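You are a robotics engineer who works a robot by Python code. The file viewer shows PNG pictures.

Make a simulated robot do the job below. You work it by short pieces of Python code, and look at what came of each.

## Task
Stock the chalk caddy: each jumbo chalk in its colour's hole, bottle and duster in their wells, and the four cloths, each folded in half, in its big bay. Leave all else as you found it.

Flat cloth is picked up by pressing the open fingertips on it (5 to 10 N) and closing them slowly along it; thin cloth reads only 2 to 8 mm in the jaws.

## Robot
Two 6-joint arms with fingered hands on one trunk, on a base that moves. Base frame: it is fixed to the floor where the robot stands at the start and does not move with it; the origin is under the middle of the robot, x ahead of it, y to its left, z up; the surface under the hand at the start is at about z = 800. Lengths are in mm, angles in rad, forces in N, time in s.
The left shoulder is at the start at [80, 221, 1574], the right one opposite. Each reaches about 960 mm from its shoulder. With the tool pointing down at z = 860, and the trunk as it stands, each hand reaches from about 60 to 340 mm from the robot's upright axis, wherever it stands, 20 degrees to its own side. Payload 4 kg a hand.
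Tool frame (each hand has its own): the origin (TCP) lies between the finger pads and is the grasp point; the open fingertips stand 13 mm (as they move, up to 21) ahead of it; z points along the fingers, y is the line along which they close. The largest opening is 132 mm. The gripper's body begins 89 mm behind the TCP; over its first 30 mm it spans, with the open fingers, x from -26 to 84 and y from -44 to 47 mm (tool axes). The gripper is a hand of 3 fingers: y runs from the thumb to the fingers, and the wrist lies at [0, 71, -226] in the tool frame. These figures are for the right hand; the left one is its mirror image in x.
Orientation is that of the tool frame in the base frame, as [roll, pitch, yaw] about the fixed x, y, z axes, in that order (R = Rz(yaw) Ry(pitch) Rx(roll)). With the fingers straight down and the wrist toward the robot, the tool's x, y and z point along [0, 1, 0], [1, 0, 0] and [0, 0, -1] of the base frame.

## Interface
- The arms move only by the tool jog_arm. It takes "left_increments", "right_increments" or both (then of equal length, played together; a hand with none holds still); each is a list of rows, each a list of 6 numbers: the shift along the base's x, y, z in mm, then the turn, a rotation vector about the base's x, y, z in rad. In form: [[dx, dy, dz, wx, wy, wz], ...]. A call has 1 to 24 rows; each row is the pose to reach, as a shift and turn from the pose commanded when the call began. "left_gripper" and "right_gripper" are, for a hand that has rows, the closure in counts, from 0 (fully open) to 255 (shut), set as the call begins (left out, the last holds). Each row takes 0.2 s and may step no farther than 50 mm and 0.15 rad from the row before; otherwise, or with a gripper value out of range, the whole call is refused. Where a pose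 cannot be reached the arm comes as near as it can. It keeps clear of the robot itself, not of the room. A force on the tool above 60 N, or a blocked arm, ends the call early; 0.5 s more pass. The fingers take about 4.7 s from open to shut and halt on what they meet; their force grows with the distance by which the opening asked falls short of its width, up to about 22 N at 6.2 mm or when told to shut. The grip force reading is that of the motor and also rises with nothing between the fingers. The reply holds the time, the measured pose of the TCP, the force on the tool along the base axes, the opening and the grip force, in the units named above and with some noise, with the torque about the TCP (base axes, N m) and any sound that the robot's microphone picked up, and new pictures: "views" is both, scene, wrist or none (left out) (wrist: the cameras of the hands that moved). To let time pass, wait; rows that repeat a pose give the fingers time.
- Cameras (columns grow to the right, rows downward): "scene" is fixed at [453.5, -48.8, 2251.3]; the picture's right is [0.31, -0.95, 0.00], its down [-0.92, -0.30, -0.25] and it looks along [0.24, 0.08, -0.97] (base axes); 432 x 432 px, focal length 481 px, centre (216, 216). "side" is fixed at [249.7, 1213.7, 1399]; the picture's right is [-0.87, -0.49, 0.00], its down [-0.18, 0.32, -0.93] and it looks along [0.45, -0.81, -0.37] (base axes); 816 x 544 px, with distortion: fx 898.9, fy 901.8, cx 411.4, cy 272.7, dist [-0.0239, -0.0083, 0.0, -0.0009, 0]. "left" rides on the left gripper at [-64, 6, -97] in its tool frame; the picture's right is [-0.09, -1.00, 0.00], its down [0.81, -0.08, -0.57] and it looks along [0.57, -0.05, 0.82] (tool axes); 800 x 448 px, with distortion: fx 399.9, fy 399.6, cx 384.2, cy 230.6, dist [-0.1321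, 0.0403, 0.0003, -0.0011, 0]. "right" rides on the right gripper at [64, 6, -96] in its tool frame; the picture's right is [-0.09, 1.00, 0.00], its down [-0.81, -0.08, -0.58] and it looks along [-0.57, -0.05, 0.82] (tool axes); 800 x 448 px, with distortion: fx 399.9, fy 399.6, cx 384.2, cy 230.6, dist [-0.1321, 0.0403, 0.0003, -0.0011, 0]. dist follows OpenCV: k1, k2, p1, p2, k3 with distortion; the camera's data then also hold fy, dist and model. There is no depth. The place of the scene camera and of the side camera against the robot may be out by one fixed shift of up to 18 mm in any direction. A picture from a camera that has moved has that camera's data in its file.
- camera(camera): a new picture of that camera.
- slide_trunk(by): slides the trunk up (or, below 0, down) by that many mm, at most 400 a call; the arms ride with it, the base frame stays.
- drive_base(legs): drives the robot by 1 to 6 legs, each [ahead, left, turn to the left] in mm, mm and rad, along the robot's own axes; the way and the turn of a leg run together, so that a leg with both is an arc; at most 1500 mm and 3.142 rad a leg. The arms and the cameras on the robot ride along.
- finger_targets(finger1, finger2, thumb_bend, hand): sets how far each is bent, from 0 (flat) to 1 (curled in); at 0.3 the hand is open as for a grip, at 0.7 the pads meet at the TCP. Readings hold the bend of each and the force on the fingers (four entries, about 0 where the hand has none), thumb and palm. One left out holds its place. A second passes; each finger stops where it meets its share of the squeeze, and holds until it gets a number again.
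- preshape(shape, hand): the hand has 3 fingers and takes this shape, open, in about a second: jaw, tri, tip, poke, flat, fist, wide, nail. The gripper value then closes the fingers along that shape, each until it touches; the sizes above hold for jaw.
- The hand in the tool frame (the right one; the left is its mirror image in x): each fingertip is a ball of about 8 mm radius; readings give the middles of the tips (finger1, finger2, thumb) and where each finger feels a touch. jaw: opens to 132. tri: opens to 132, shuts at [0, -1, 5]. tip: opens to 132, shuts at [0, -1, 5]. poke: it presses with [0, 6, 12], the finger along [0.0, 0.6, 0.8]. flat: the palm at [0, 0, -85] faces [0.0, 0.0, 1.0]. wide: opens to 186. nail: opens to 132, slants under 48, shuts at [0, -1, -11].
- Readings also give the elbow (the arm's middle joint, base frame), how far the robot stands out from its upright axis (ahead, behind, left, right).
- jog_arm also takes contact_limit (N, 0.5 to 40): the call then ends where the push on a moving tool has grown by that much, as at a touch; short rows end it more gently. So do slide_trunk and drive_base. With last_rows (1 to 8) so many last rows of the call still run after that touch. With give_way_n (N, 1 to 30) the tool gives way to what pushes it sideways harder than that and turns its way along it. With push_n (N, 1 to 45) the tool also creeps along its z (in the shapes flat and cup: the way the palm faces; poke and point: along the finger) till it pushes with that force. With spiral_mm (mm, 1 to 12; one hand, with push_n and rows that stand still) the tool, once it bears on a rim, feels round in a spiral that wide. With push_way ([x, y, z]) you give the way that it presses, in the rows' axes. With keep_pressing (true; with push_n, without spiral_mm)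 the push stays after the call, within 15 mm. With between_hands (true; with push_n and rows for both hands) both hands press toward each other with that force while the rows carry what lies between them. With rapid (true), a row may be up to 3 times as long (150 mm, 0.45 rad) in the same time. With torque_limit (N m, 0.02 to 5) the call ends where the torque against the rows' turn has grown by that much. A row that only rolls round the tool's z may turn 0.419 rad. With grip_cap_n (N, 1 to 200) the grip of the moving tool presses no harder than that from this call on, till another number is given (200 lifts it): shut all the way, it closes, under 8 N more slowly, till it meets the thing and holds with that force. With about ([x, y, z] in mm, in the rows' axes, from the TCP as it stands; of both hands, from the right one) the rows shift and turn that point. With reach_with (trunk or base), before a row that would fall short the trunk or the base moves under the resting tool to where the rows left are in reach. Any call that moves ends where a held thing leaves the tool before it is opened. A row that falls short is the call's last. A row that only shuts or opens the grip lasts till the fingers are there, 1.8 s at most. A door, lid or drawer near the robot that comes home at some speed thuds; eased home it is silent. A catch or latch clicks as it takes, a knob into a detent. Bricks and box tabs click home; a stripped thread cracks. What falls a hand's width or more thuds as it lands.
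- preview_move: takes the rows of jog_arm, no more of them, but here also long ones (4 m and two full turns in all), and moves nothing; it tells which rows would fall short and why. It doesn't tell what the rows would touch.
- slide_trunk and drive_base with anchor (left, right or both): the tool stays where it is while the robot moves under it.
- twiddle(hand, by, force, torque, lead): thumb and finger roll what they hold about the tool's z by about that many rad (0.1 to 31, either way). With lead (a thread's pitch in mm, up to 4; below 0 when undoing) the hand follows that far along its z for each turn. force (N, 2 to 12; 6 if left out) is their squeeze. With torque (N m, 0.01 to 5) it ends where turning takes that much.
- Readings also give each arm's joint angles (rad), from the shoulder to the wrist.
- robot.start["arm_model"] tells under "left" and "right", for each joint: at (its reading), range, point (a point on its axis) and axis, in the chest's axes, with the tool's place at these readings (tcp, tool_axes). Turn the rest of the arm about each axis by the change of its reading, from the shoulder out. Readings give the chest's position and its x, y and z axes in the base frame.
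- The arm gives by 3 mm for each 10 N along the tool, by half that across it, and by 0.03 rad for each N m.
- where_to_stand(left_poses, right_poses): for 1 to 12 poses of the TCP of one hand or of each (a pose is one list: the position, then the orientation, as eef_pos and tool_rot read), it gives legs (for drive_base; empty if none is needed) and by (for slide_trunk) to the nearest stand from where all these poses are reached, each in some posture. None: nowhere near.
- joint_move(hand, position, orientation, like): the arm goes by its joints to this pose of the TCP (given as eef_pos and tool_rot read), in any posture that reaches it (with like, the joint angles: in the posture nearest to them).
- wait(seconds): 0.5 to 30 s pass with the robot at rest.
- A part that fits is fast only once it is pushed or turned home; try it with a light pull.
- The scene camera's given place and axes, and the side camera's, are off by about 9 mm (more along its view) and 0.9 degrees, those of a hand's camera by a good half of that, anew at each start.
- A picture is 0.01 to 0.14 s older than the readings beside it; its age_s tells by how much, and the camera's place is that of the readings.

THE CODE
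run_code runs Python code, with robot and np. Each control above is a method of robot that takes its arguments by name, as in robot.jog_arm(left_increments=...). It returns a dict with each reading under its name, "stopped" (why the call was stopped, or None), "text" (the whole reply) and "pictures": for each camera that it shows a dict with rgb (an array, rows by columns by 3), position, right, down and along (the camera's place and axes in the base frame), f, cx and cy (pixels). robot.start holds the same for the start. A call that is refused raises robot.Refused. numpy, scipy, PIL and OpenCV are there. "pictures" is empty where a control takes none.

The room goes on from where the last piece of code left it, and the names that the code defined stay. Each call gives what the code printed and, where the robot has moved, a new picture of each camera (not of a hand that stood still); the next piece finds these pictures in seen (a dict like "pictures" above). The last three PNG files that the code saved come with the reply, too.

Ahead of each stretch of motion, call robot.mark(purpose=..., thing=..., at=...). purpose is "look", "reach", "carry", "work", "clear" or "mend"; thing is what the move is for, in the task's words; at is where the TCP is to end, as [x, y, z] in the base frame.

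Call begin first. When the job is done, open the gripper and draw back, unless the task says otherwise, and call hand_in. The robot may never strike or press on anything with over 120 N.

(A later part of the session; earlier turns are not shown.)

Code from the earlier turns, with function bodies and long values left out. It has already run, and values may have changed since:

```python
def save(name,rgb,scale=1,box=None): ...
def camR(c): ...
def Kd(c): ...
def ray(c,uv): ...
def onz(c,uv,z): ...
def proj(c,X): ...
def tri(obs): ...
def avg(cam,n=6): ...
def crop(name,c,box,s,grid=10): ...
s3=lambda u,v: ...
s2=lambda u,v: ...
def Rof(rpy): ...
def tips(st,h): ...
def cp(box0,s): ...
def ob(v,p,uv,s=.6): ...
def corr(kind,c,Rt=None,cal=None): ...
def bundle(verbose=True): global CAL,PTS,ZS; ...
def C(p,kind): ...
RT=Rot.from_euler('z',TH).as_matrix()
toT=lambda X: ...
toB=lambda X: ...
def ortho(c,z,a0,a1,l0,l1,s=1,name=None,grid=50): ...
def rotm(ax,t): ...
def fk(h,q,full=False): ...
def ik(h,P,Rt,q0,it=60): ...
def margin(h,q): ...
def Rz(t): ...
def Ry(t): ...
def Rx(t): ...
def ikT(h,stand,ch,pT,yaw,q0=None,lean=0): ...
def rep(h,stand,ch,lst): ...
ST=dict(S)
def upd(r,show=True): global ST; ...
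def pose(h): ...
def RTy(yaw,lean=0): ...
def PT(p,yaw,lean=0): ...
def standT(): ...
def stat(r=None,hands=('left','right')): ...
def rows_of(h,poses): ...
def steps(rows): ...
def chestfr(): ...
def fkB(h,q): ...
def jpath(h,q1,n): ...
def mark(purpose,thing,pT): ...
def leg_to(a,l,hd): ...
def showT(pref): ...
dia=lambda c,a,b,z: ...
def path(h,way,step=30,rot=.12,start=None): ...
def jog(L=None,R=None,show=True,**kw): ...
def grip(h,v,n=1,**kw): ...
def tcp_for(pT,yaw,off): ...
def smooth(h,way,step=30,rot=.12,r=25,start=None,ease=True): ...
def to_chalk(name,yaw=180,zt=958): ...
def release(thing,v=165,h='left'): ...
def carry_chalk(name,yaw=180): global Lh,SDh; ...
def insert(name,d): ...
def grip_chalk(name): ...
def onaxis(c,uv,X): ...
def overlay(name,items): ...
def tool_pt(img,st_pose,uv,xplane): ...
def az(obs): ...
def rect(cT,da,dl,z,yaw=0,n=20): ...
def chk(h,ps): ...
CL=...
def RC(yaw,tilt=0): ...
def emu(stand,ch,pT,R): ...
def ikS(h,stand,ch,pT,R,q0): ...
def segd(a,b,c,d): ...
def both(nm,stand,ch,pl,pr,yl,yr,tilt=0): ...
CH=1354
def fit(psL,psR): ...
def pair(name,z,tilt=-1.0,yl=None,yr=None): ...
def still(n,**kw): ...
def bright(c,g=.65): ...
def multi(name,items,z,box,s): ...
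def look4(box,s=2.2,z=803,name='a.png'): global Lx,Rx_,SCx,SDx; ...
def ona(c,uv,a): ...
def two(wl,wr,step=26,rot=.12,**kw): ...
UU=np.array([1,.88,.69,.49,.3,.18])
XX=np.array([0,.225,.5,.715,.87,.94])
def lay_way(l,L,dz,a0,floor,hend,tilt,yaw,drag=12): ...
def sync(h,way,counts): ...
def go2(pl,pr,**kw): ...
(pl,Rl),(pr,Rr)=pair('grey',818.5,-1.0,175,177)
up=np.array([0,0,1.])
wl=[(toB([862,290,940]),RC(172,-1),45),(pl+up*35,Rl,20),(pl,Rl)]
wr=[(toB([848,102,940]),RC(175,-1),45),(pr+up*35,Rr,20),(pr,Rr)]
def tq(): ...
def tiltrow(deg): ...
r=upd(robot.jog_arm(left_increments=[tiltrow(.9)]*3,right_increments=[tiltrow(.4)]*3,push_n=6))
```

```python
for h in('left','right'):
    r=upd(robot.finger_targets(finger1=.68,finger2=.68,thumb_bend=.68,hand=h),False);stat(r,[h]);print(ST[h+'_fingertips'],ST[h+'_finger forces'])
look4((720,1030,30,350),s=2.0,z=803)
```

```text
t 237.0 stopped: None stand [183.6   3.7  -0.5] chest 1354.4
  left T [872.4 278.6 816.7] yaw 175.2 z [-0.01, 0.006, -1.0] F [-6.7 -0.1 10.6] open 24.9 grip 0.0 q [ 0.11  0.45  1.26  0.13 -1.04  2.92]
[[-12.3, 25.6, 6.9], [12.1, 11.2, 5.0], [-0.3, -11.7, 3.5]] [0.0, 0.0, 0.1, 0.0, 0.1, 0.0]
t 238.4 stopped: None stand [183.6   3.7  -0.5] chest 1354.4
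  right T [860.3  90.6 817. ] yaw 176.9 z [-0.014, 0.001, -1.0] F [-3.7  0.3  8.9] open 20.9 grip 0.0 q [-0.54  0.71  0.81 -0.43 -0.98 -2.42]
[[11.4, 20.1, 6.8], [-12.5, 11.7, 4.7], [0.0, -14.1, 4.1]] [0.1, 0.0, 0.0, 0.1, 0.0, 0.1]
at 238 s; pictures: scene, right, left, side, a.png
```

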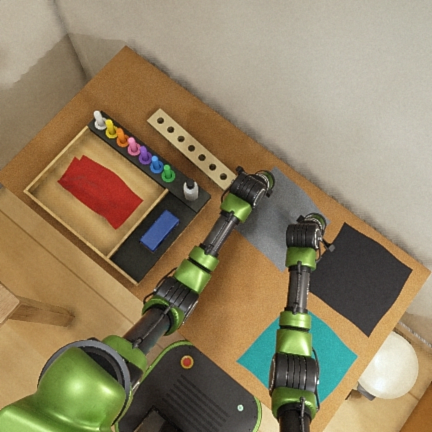

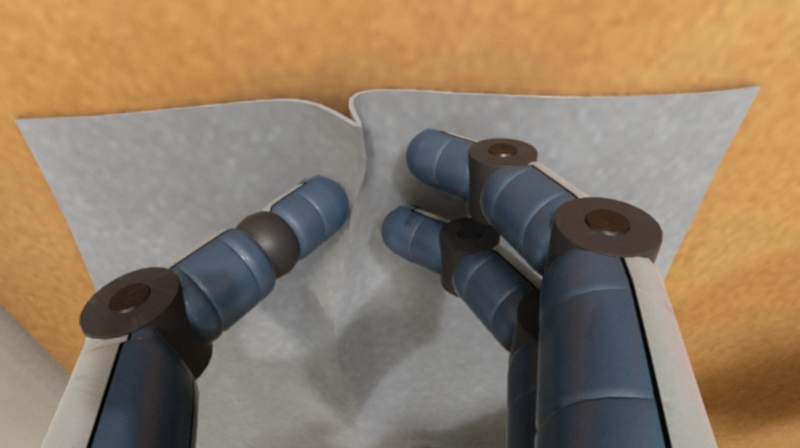

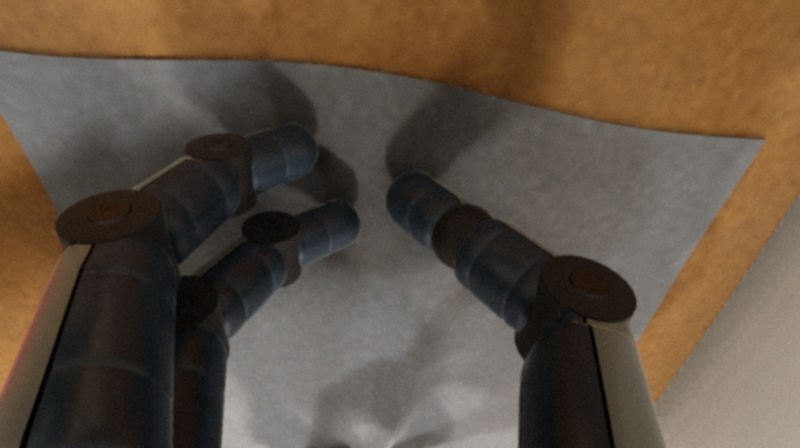

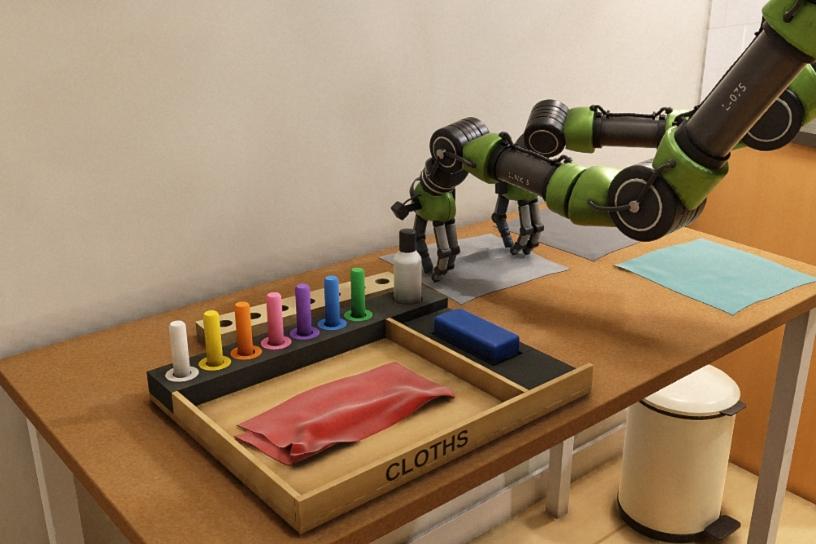

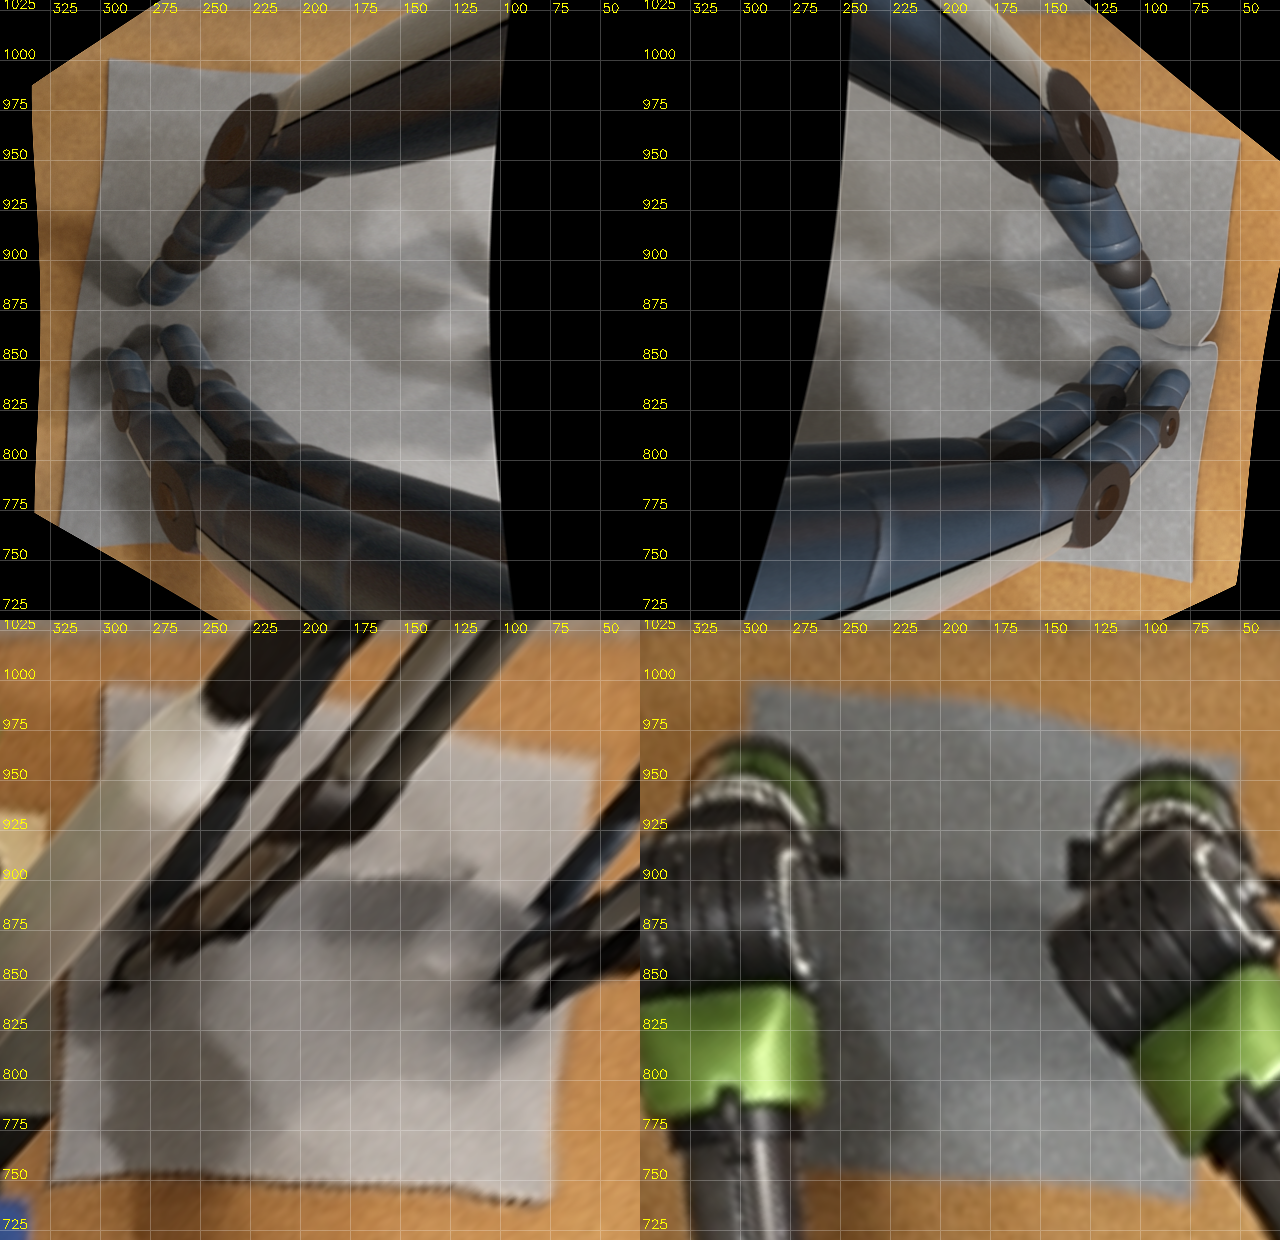

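```python
mark('mend','grey cloth',[876,279,815])
P=toB([876,279,818.8]);Rl=RC(175,-.6)
r=jog(L=[(P,Rl)]*4,left_gripper=172)
r=upd(robot.jog_arm(left_increments=[[0]*6]*5,push_n=5));tq()
print(ST['left_fingertips'],ST['right_fingertips'])
```

```text
t 239.8 stopped: None stand [183.7   3.7  -0.5] chest 1354.4
  left T [877.  278.5 814.4] yaw 175.1 z [-0.002, -0.004, -1.0] F [-1.1  0.   0.8] open 33.9 grip 0.0 q [ 0.12  0.46  1.25  0.15 -1.02  2.92]
t 241.1 stopped: None stand [183.7   3.7  -0.5] chest 1354.4
  left T [878.2 278.4 815.4] yaw 175.1 z [-0.001, -0.002, -1.0] F [1.6 0.1 4.8] open 43.2 grip 0.0 q [ 0.12  0.46  1.24  0.15 -1.02  2.92]
  right T [860.8  90.6 816.9] yaw 176.9 z [-0.016, -0.001, -1.0] F [-4.6 -0.3 10.8] open 20.3 grip 0.0 q [-0.54  0.71  0.82 -0.43 -0.98 -2.42]
   left F [1.6 0.1 4.8] M [0.02 0.03 0.  ] centre of press (a,l) mm [-6.  4.]
   right F [-4.6 -0.3 10.8] M [-0.06  0.24 -0.05] centre of press (a,l) mm [-23.  -6.]
[[-12.5, 28.5, 4.7], [12.0, 29.1, 4.4], [-0.3, -30.9, 3.6]] [[11.4, 20.1, 6.8], [-12.5, 11.7, 4.7], [-0.7, -13.1, 4.3]]
at 241 s; pictures: scene, left, side
```

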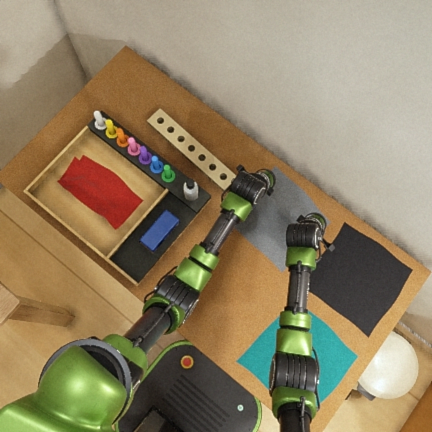

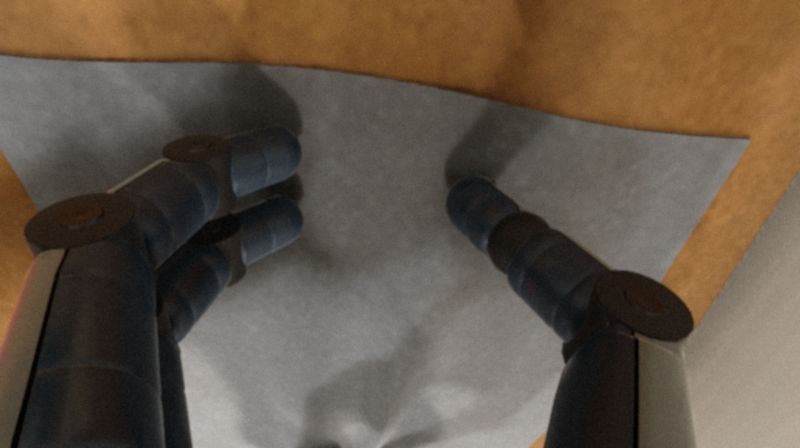

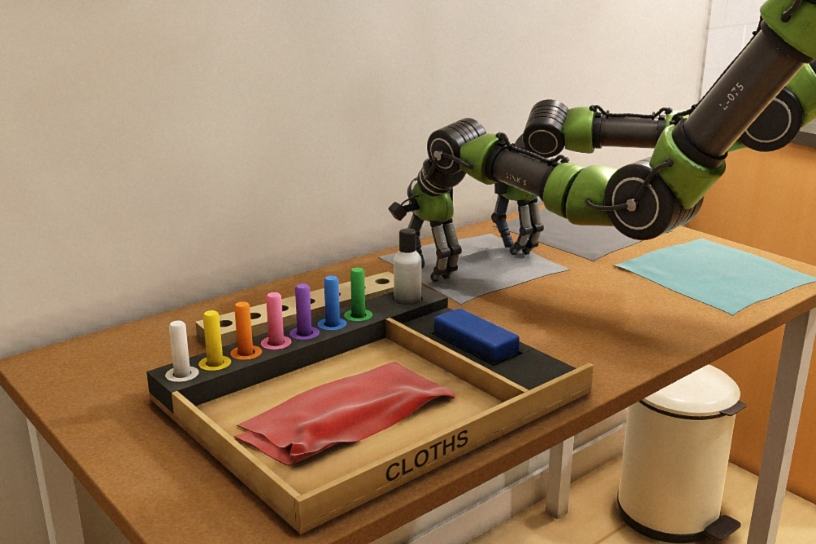

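```python
mark('work','grey cloth',[876,279,815])
r=upd(robot.finger_targets(thumb_bend=.68,hand='left'),False);stat(r,['left']);print(ST['left_fingertips']);tq()
look4((720,1030,30,350),s=2.0,z=803)
```

```text
t 242.1 stopped: None stand [183.7   3.7  -0.5] chest 1354.4
  left T [879.1 278.2 816.2] yaw 175.1 z [0.005, -0.002, -1.0] F [ 3.3 -0.7  4.9] open 33.3 grip 0.1 q [ 0.12  0.46  1.25  0.15 -1.01  2.92]
[[-12.2, 32.4, 6.2], [12.8, 29.3, 4.7], [0.9, -15.7, 4.8]]
   left F [ 3.3 -0.7  4.9] M [ 0.03 -0.1   0.  ] centre of press (a,l) mm [20.  5.]
   right F [-4.9 -0.3 11. ] M [-0.08  0.23 -0.06] centre of press (a,l) mm [-21.  -7.]
at 242 s; pictures: scene, left, side, a.png
```

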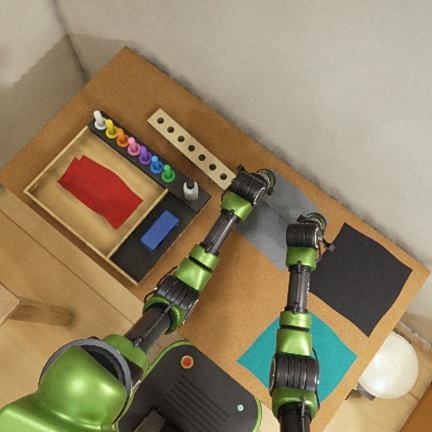

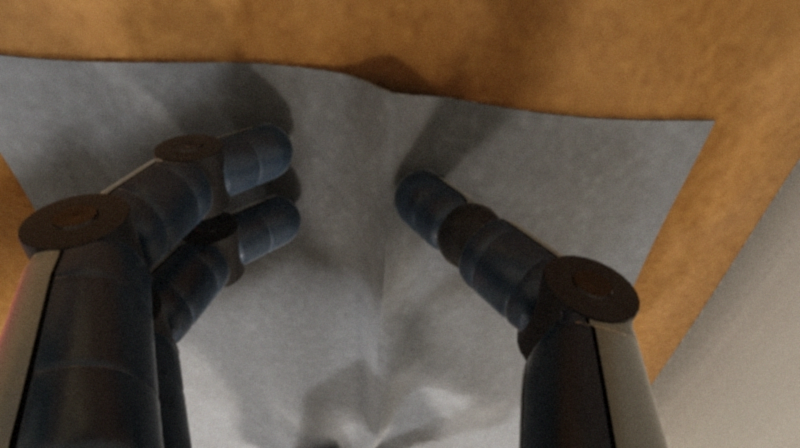

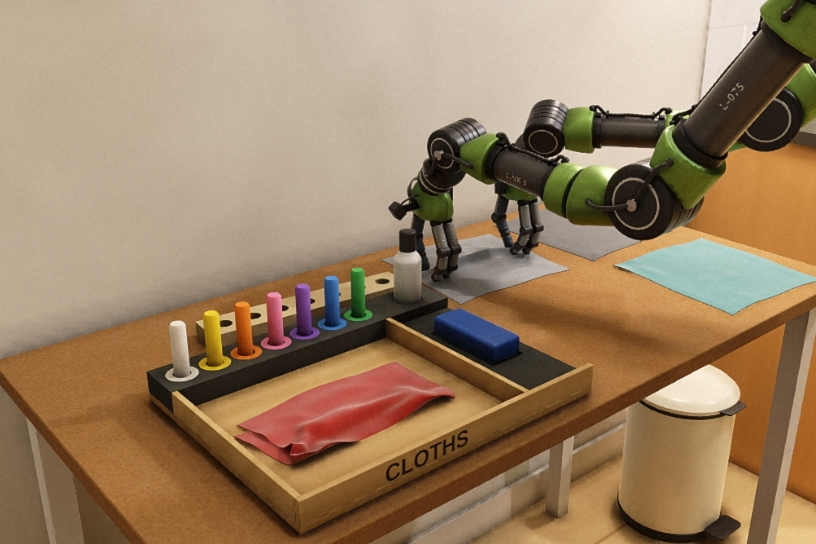

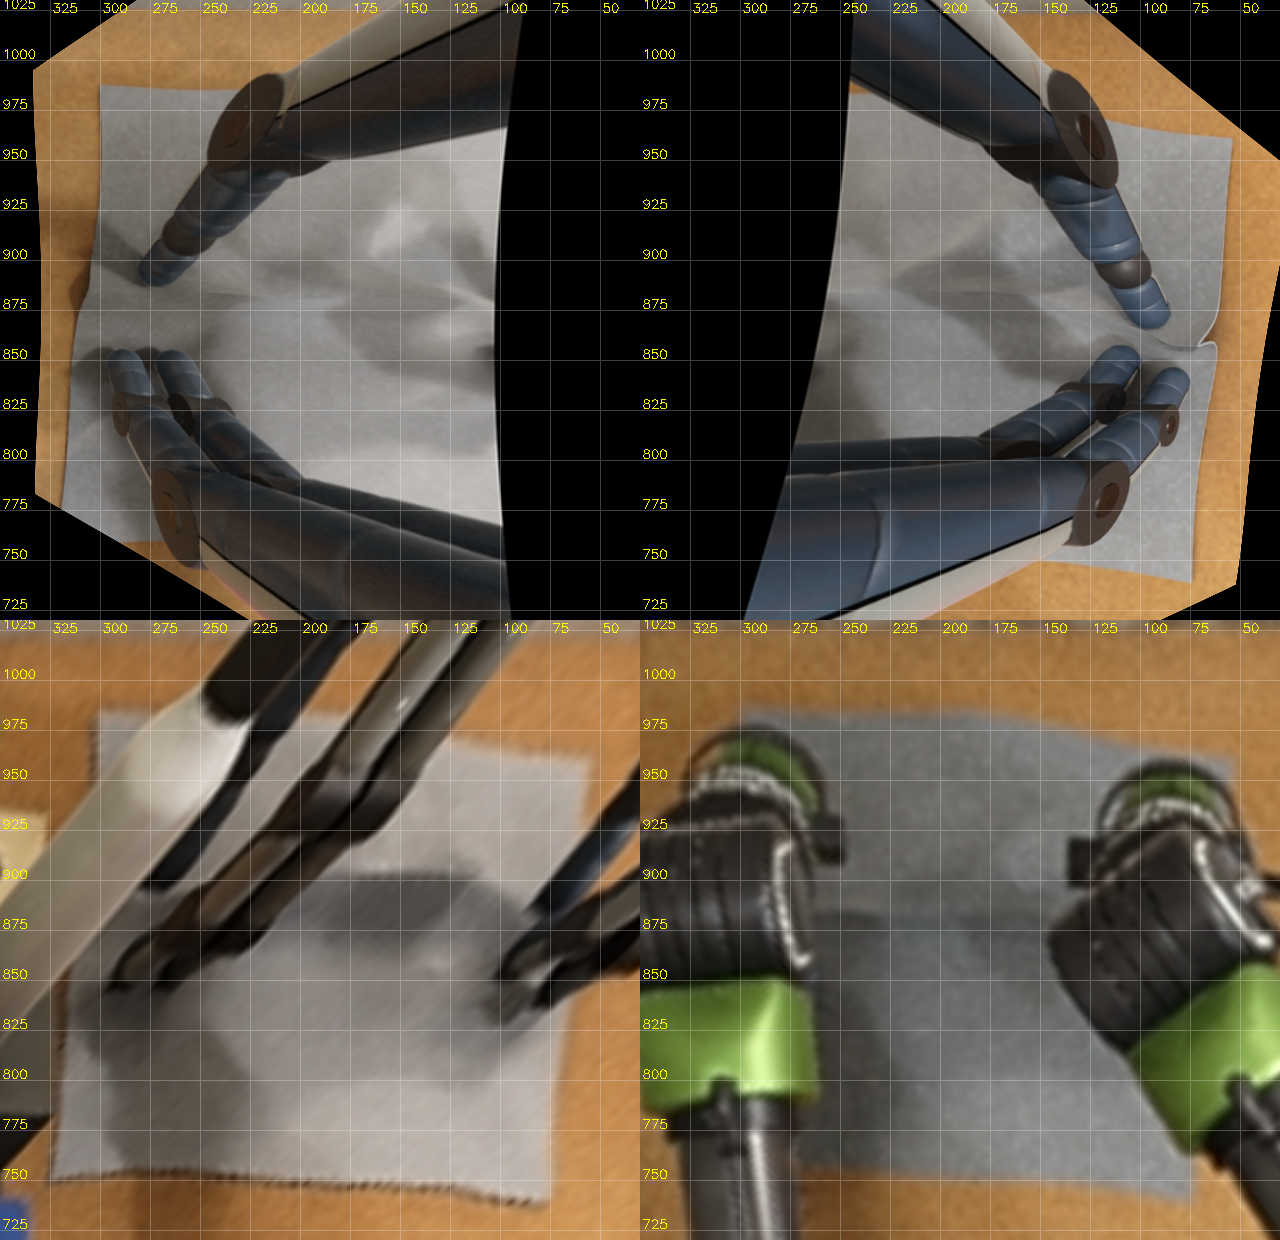

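```python
r=still(8,push_n=5,left_gripper=255,right_gripper=255);tq()
look4((720,1030,30,350),s=2.0,z=803)
```

```text
t 245.9 stopped: None stand [183.7   3.7  -0.5] chest 1354.4
  left T [878.4 278.1 815.9] yaw 175.1 z [0.001, -0.005, -1.0] F [-0.3 -1.1  6. ] open 6.1 grip 22.0 q [ 0.12  0.46  1.25  0.15 -1.02  2.92]
  right T [861.9  91.4 815.6] yaw 177.0 z [-0.008, 0.004, -1.0] F [-0.5  0.8  5.4] open 2.9 grip 21.9 q [-0.54  0.7   0.83 -0.43 -0.97 -2.41]
   left [[-11.1, 14.3, 2.0], [11.7, 4.5, 5.1], [-0.1, -4.9, 1.1]] [0.1, 0.1, 0.0, 0.0, 0.1, 0.1]
   right [[12.6, 7.9, 1.8], [-12.2, 2.5, 3.1], [0.0, -4.7, 3.1]] [0.1, 0.0, 0.0, 0.0, 0.0, 0.1]
   left F [-0.3 -1.1  6. ] M [-0.17 -0.04 -0.02] centre of press (a,l) mm [  8. -29.]
   right F [-0.5  0.8  5.4] M [0.12 0.   0.03] centre of press (a,l) mm [-0. 22.]
at 246 s; pictures: scene, right, left, side, a.png
```

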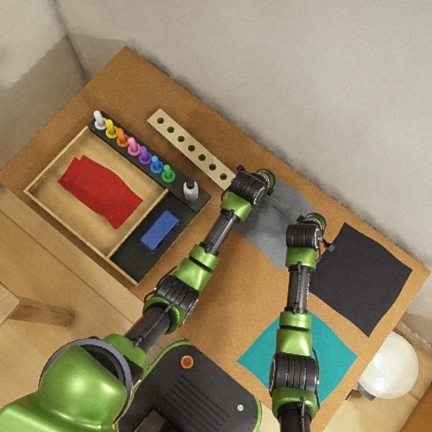

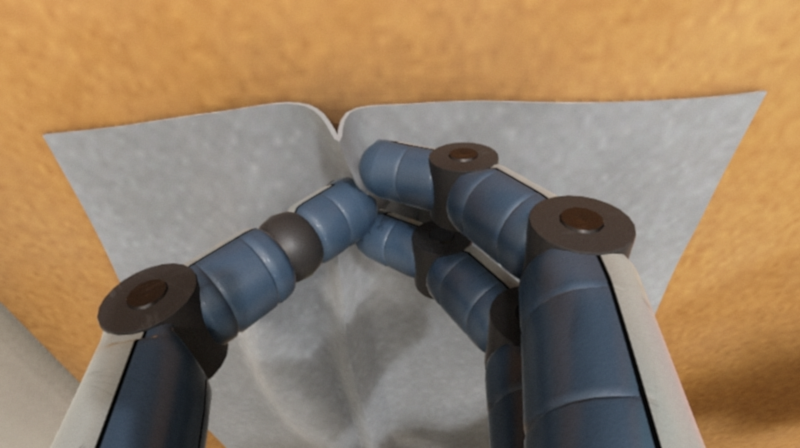

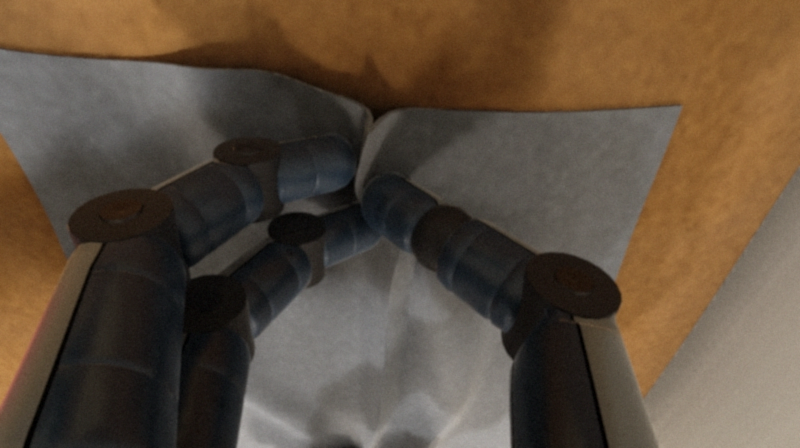

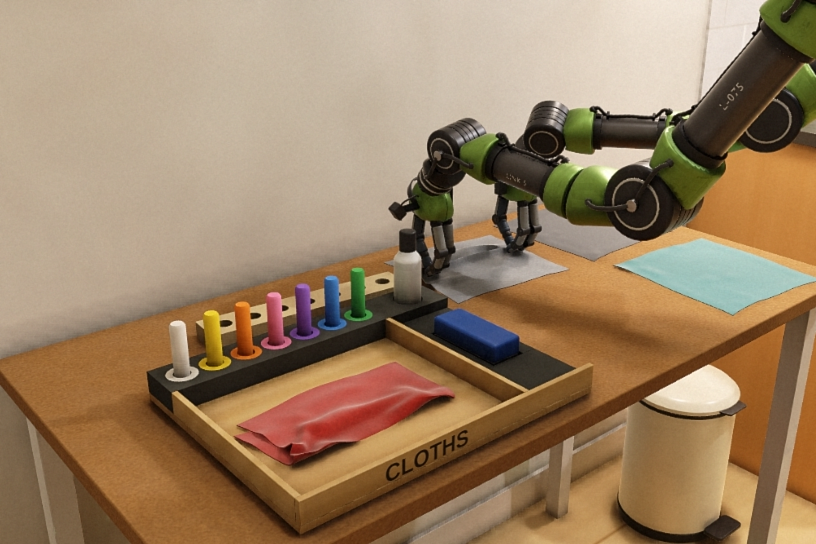

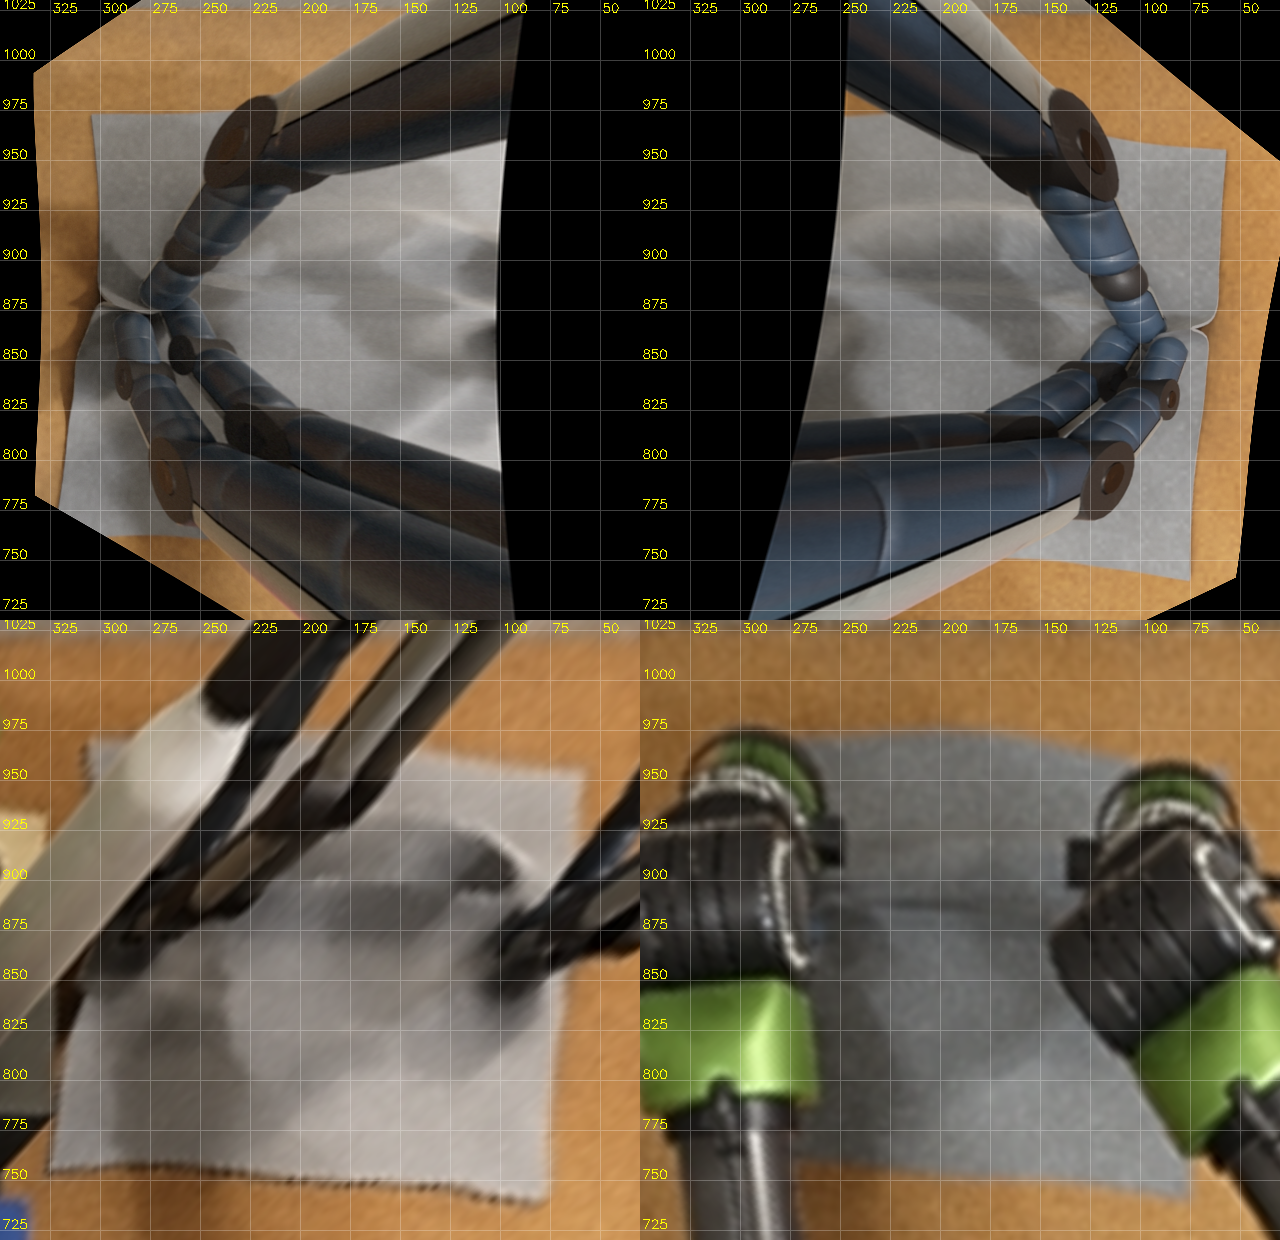

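```python
st=tuple(standT())
for pl,pr,yl,yr in [((860,285,900),(843,98,900),173,176),((800,300,960),(780,114,960),171,174),((685,335,1000),(660,150,1000),168,172)]:
    both('lift',st,CH,pl,pr,yl,yr,0)
for bs in [(70,300,10),(110,295,8),(140,290,8),(150,280,5)]:
    print(bs)
    both('start',bs,CH,(670,757,970),(670,573,970),178,180,0)
    both('end',bs,CH,(560,757,845),(560,573,845),178,180,25)
    both('out',bs,CH,(530,757,900),(530,573,900),178,180,15)
```

```text
lift      L [ 0.14  0.45  1.5   0.17 -1.27  2.89] 0.000 R [-0.57  0.66  1.14 -0.41 -1.24 -2.49] 0.000 m 0.11 0.51 forearms 187 elb [ 456.  250. 1034.] [ 478.  -79. 1083.]
lift      L [ 0.2   0.37  1.81  0.22 -1.52  2.86] 0.000 R [-0.66  0.59  1.45 -0.46 -1.5  -2.48] 0.000 m 0.14 0.50 forearms 185 elb [ 429.  255. 1019.] [ 448.  -73. 1064.]
lift      L [ 0.35  0.21  2.2   0.35 -1.78  2.77] 0.000 R [-0.87  0.49  1.76 -0.58 -1.78 -2.41] 0.000 m 0.23 0.23 forearms 180 elb [369. 263. 996.] [ 394.  -60. 1041.]
(70, 300, 10)
start     L [ 0.26  0.54  1.56  0.3  -1.47  2.74] 0.000 R [-0.68  0.79  1.11 -0.51 -1.42 -2.33] 0.000 m 0.26 0.58 forearms 172 elb [ 310.  626. 1053.] [ 375.  318. 1119.]
end       L [ 0.5  -0.03  1.82  0.8  -0.96  2.26] 0.000 R [-0.98  0.39  1.28 -1.06 -1.24 -1.85] 0.000 m 0.74 0.77 forearms 149 elb [128. 548. 979.] [ 255.  258. 1022.]
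out       L [ 0.49  0.03  2.    0.59 -1.26  2.49] 0.000 R [-0.97  0.42  1.47 -0.85 -1.43 -2.08] 0.000 m 0.51 0.57 forearms 153 elb [144. 560. 981.] [ 259.  265. 1027.]
(110, 295, 8)
start     L [ 0.35  0.44  1.73  0.33 -1.55  2.72] 0.000 R [-0.77  0.75  1.19 -0.53 -1.48 -2.31] 0.000 m 0.29 0.53 forearms 170 elb [ 326.  616. 1033.] [ 389.  310. 1107.]
end       L [ 0.64 -0.11  1.91  0.87 -1.04  2.18] 0.000 R [-1.08  0.38  1.3  -1.08 -1.3  -1.83] 0.000 m 0.66 0.71 forearms 136 elb [152. 522. 978.] [ 276.  249. 1020.]
out       L [ 0.63 -0.05  2.09  0.65 -1.32  2.42] 0.000 R [-1.07  0.41  1.49 -0.88 -1.48 -2.04] 0.000 m 0.47 0.52 forearms 143 elb [167. 536. 978.] [ 280.  258. 1025.]
(140, 290, 8)
start     L [ 0.39  0.39  1.82  0.35 -1.59  2.7 ] 0.000 R [-0.81  0.71  1.27 -0.55 -1.53 -2.29] 0.000 m 0.31 0.47 forearms 168 elb [ 337.  608. 1023.] [ 403.  304. 1095.]
end       L [ 0.72 -0.15  1.95  0.91 -1.1   2.12] 0.000 R [-1.14  0.36  1.32 -1.09 -1.36 -1.8 ] 0.000 m 0.61 0.65 forearms 125 elb [171. 504. 978.] [ 295.  243. 1018.]
out       L [ 0.71 -0.1   2.14  0.7  -1.37  2.36] 0.000 R [-1.13  0.39  1.51 -0.9  -1.53 -2.02] 0.000 m 0.43 0.48 forearms 134 elb [185. 520. 978.] [ 298.  252. 1023.]
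(150, 280, 5)
start     L [ 0.49  0.36  1.86  0.38 -1.62  2.67] 0.000 R [-0.88  0.75  1.19 -0.56 -1.51 -2.27] 0.000 m 0.34 0.50 forearms 165 elb [ 347.  598. 1018.] [ 405.  299. 1106.]
end       L [ 0.85 -0.16  1.96  0.95 -1.16  2.07] 0.000 R [-1.19  0.41  1.25 -1.09 -1.35 -1.78] 0.000 m 0.60 0.66 forearms 114 elb [192. 487. 978.] [ 297.  243. 1026.]
out       L [ 0.84 -0.11  2.15  0.74 -1.41  2.31] 0.000 R [-1.19  0.43  1.45 -0.9  -1.52 -1.99] 0.000 m 0.42 0.48 forearms 125 elb [204. 504. 978.] [ 300.  250. 1030.]
at 246 s; pictures: none, as the robot has not moved
```

```python
mark('carry','grey cloth',[656,148,1000])
pL=toT(pose('left')[0]);pR=toT(pose('right')[0])
wl=[(toB([pL[0],pL[1]-.5,840]),RC(175)),(toB([868,281,935]),RC(173.5)),(toB([800,300,985]),RC(171)),(toB([690,330,1003]),RC(168))]
wr=[(toB([pR[0],pR[1]+.5,840]),RC(177)),(toB([850,96,935]),RC(176)),(toB([776,116,985]),RC(173)),(toB([656,148,1003]),RC(170))]
cnt=[3,5,4,5]
r=go2(sync('left',wl,cnt),sync('right',wr,cnt))
Lx=avg('left',3);Rx_=avg('right',3);SDx=avg('side',4)
crop('a.png',SDx,(400,60,720,330),3.5,20)
```

```text
t 249.9 stopped: None stand [183.7   3.7  -0.5] chest 1354.3
  left T [ 690.1  330.3 1000.4] yaw 168.0 z [-0.0, -0.002, -1.0] F [-0.8 -1.3  0.3] open 4.1 grip 21.6 q [ 0.33  0.22  2.2   0.34 -1.78  2.79]
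  right T [ 655.8  147.2 1000.5] yaw 169.9 z [0.003, -0.003, -1.0] F [-0.2  1.5 -0.5] open 2.3 grip 22.0 q [-0.87  0.47  1.79 -0.61 -1.81 -2.39]
at 251 s; pictures: scene, right, left, side, a.png
```

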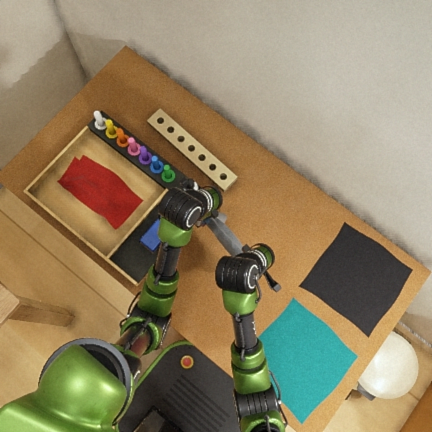

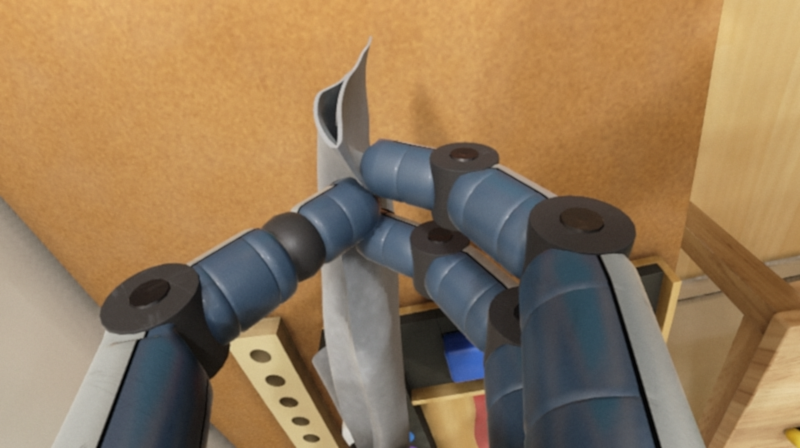

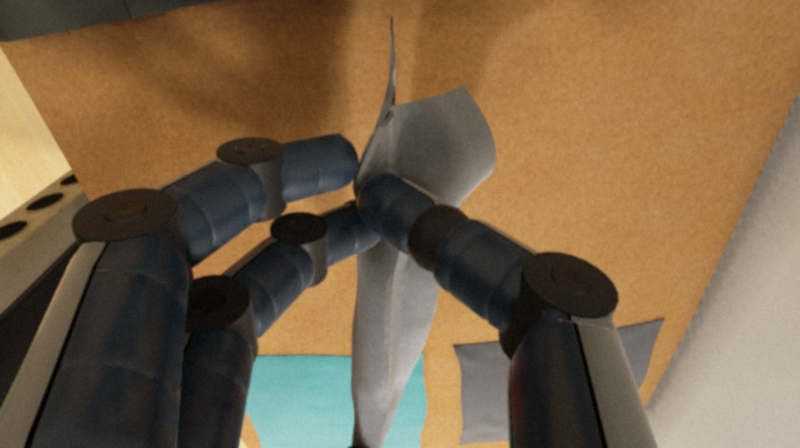

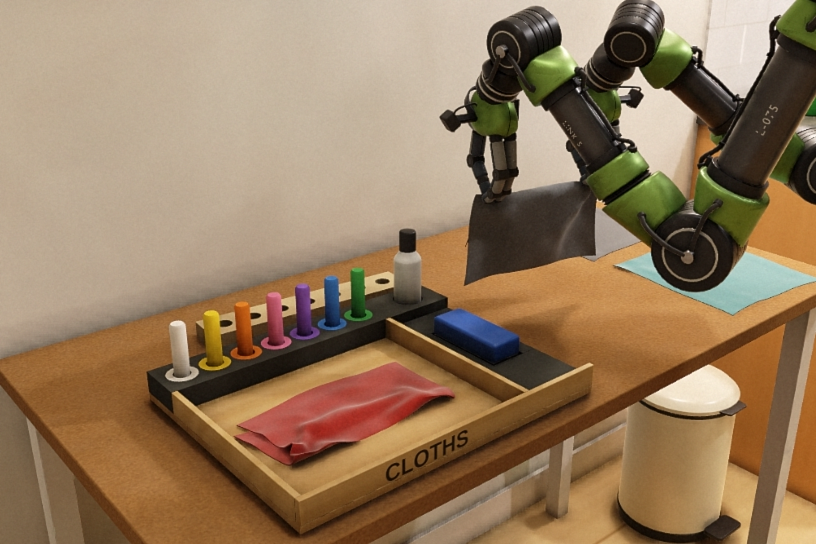

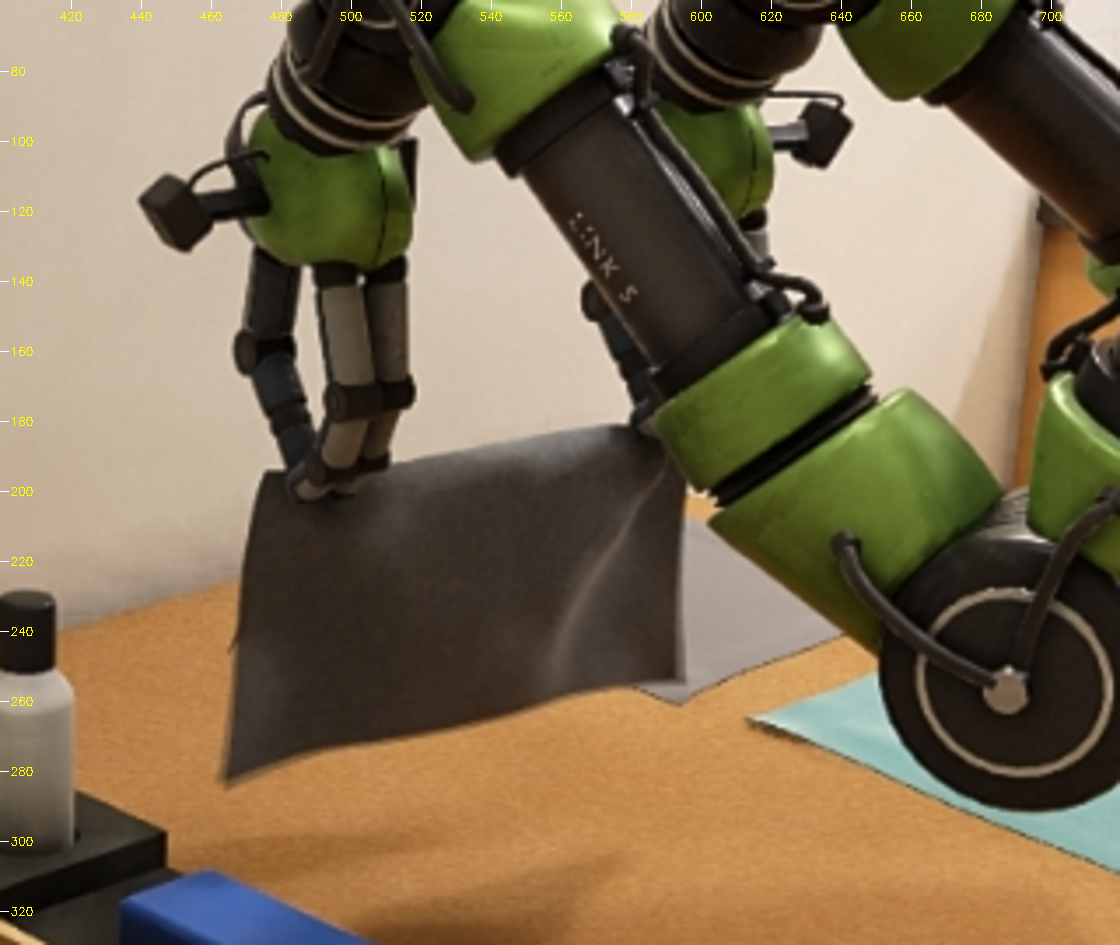

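```python
cL,cR,cS=C(Lx,'left'),C(Rx_,'right'),C(SDx,'side')
for nm,obs in [('near-left',[(cS,(463.5,284.5)),(cL,(392,16))]),('far-left',[(cS,(465,246)),(cL,(465,87))]),('near-right',[(cS,(595.5,254.5)),(cR,(370,38))]),('top-left',[(cS,(475.5,194.5)),(cL,(388,113))])]:
    try: print(nm,tri(obs))
    except Exception as e: print(nm,e)
crop('a.png',bright(Lx,.7),(300,0,560,300),3.5,20);crop('b.png',Rx_,(270,0,470,448),2.6,20)
```

```text
near-left (array([786.92,  90.06, 861.25]), [array([-0.1,  0. ]), array([-0.2,  0.4])])
far-left (array([804.92,  50.53, 906.68]), [array([-0.1,  0. ]), array([-0.2,  0.2])])
near-right (array([ 651.14, -116.75,  866.43]), [array([-0.3, -0.1]), array([ 0.6, -0.8])])
top-left (array([ 777.06,   83.08, 1000.75]), [array([-1.7,  0.4]), array([-5. ,  8.4])])
at 251 s; pictures: a.png, b.png
```

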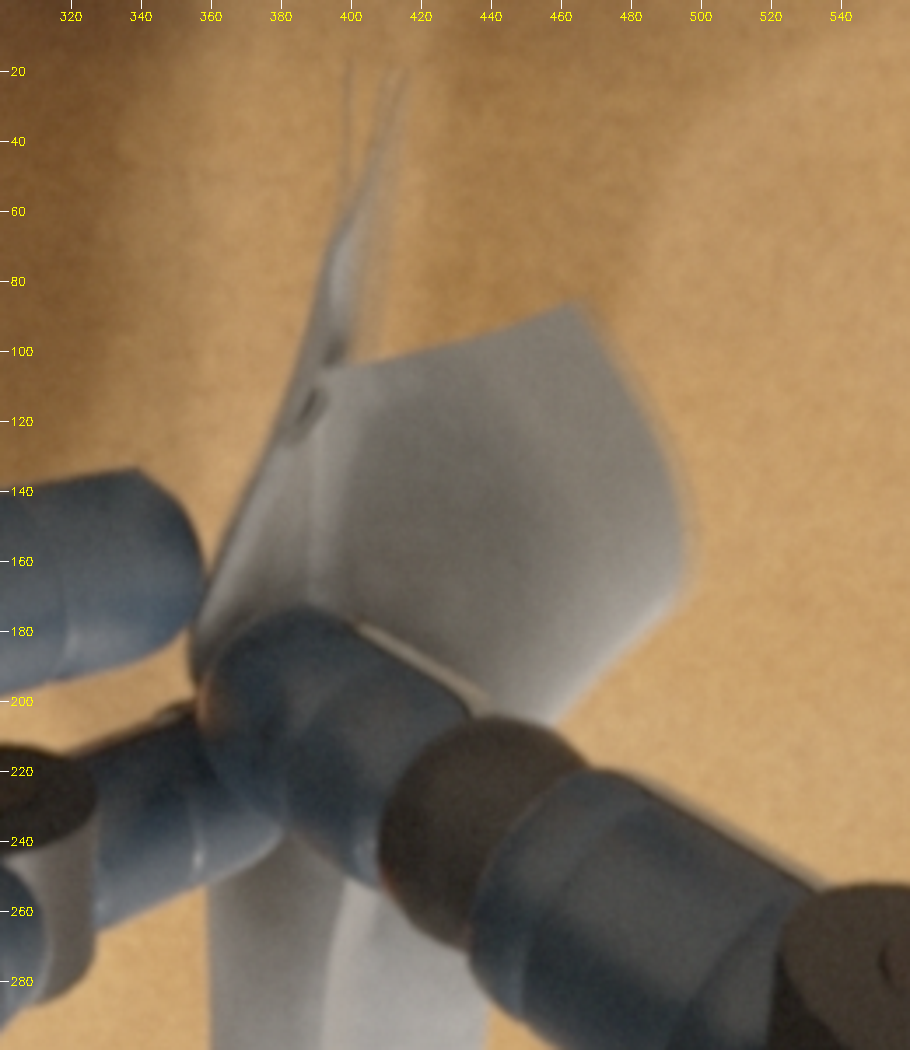

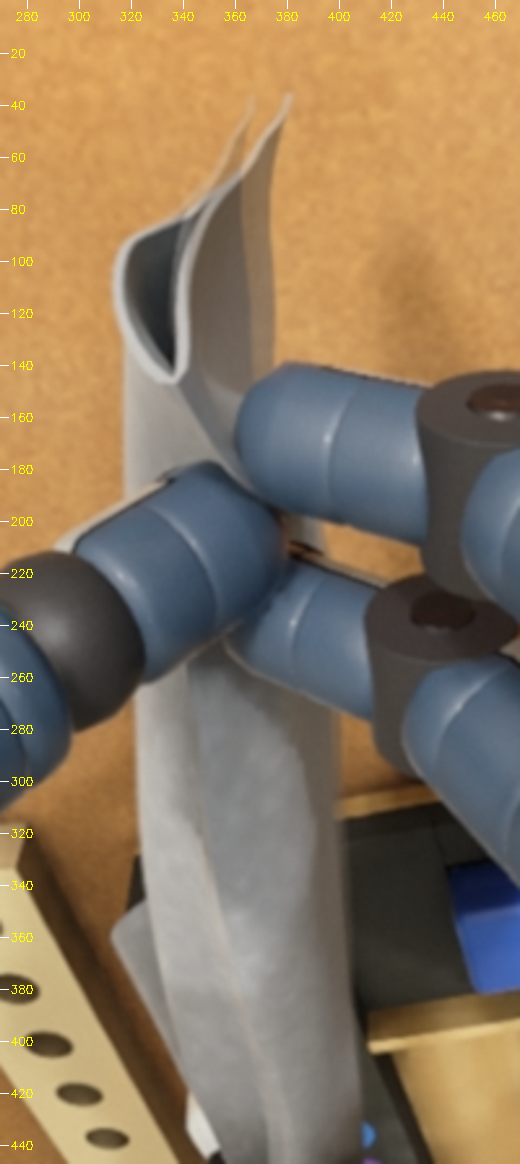

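```python
mark('carry','grey cloth',[570,573,840])
upd(robot.drive_base(legs=[leg_to(80,300,10)]))
print(UU,XX)
```

```text
t 254.2 stopped: None stand [ 81.4 304.9  10. ] chest 1354.3
  left T [ 519.6  711.2 1000.7] yaw 178.5 z [-0.002, -0.002, -1.0] F [-0.8 -1.7  0.2] open 1.2 grip 22.2 q [ 0.33  0.22  2.2   0.34 -1.78  2.79]
  right T [ 519.1  525.  1000.6] yaw -179.6 z [0.002, -0.002, -1.0] F [-0.7  1.9  0. ] open 2.3 grip 21.4 q [-0.87  0.47  1.79 -0.61 -1.81 -2.39]
[1.   0.88 0.69 0.49 0.3  0.18] [0.   0.23 0.5  0.71 0.87 0.94]
at 254 s; pictures: scene, right, left, side
```

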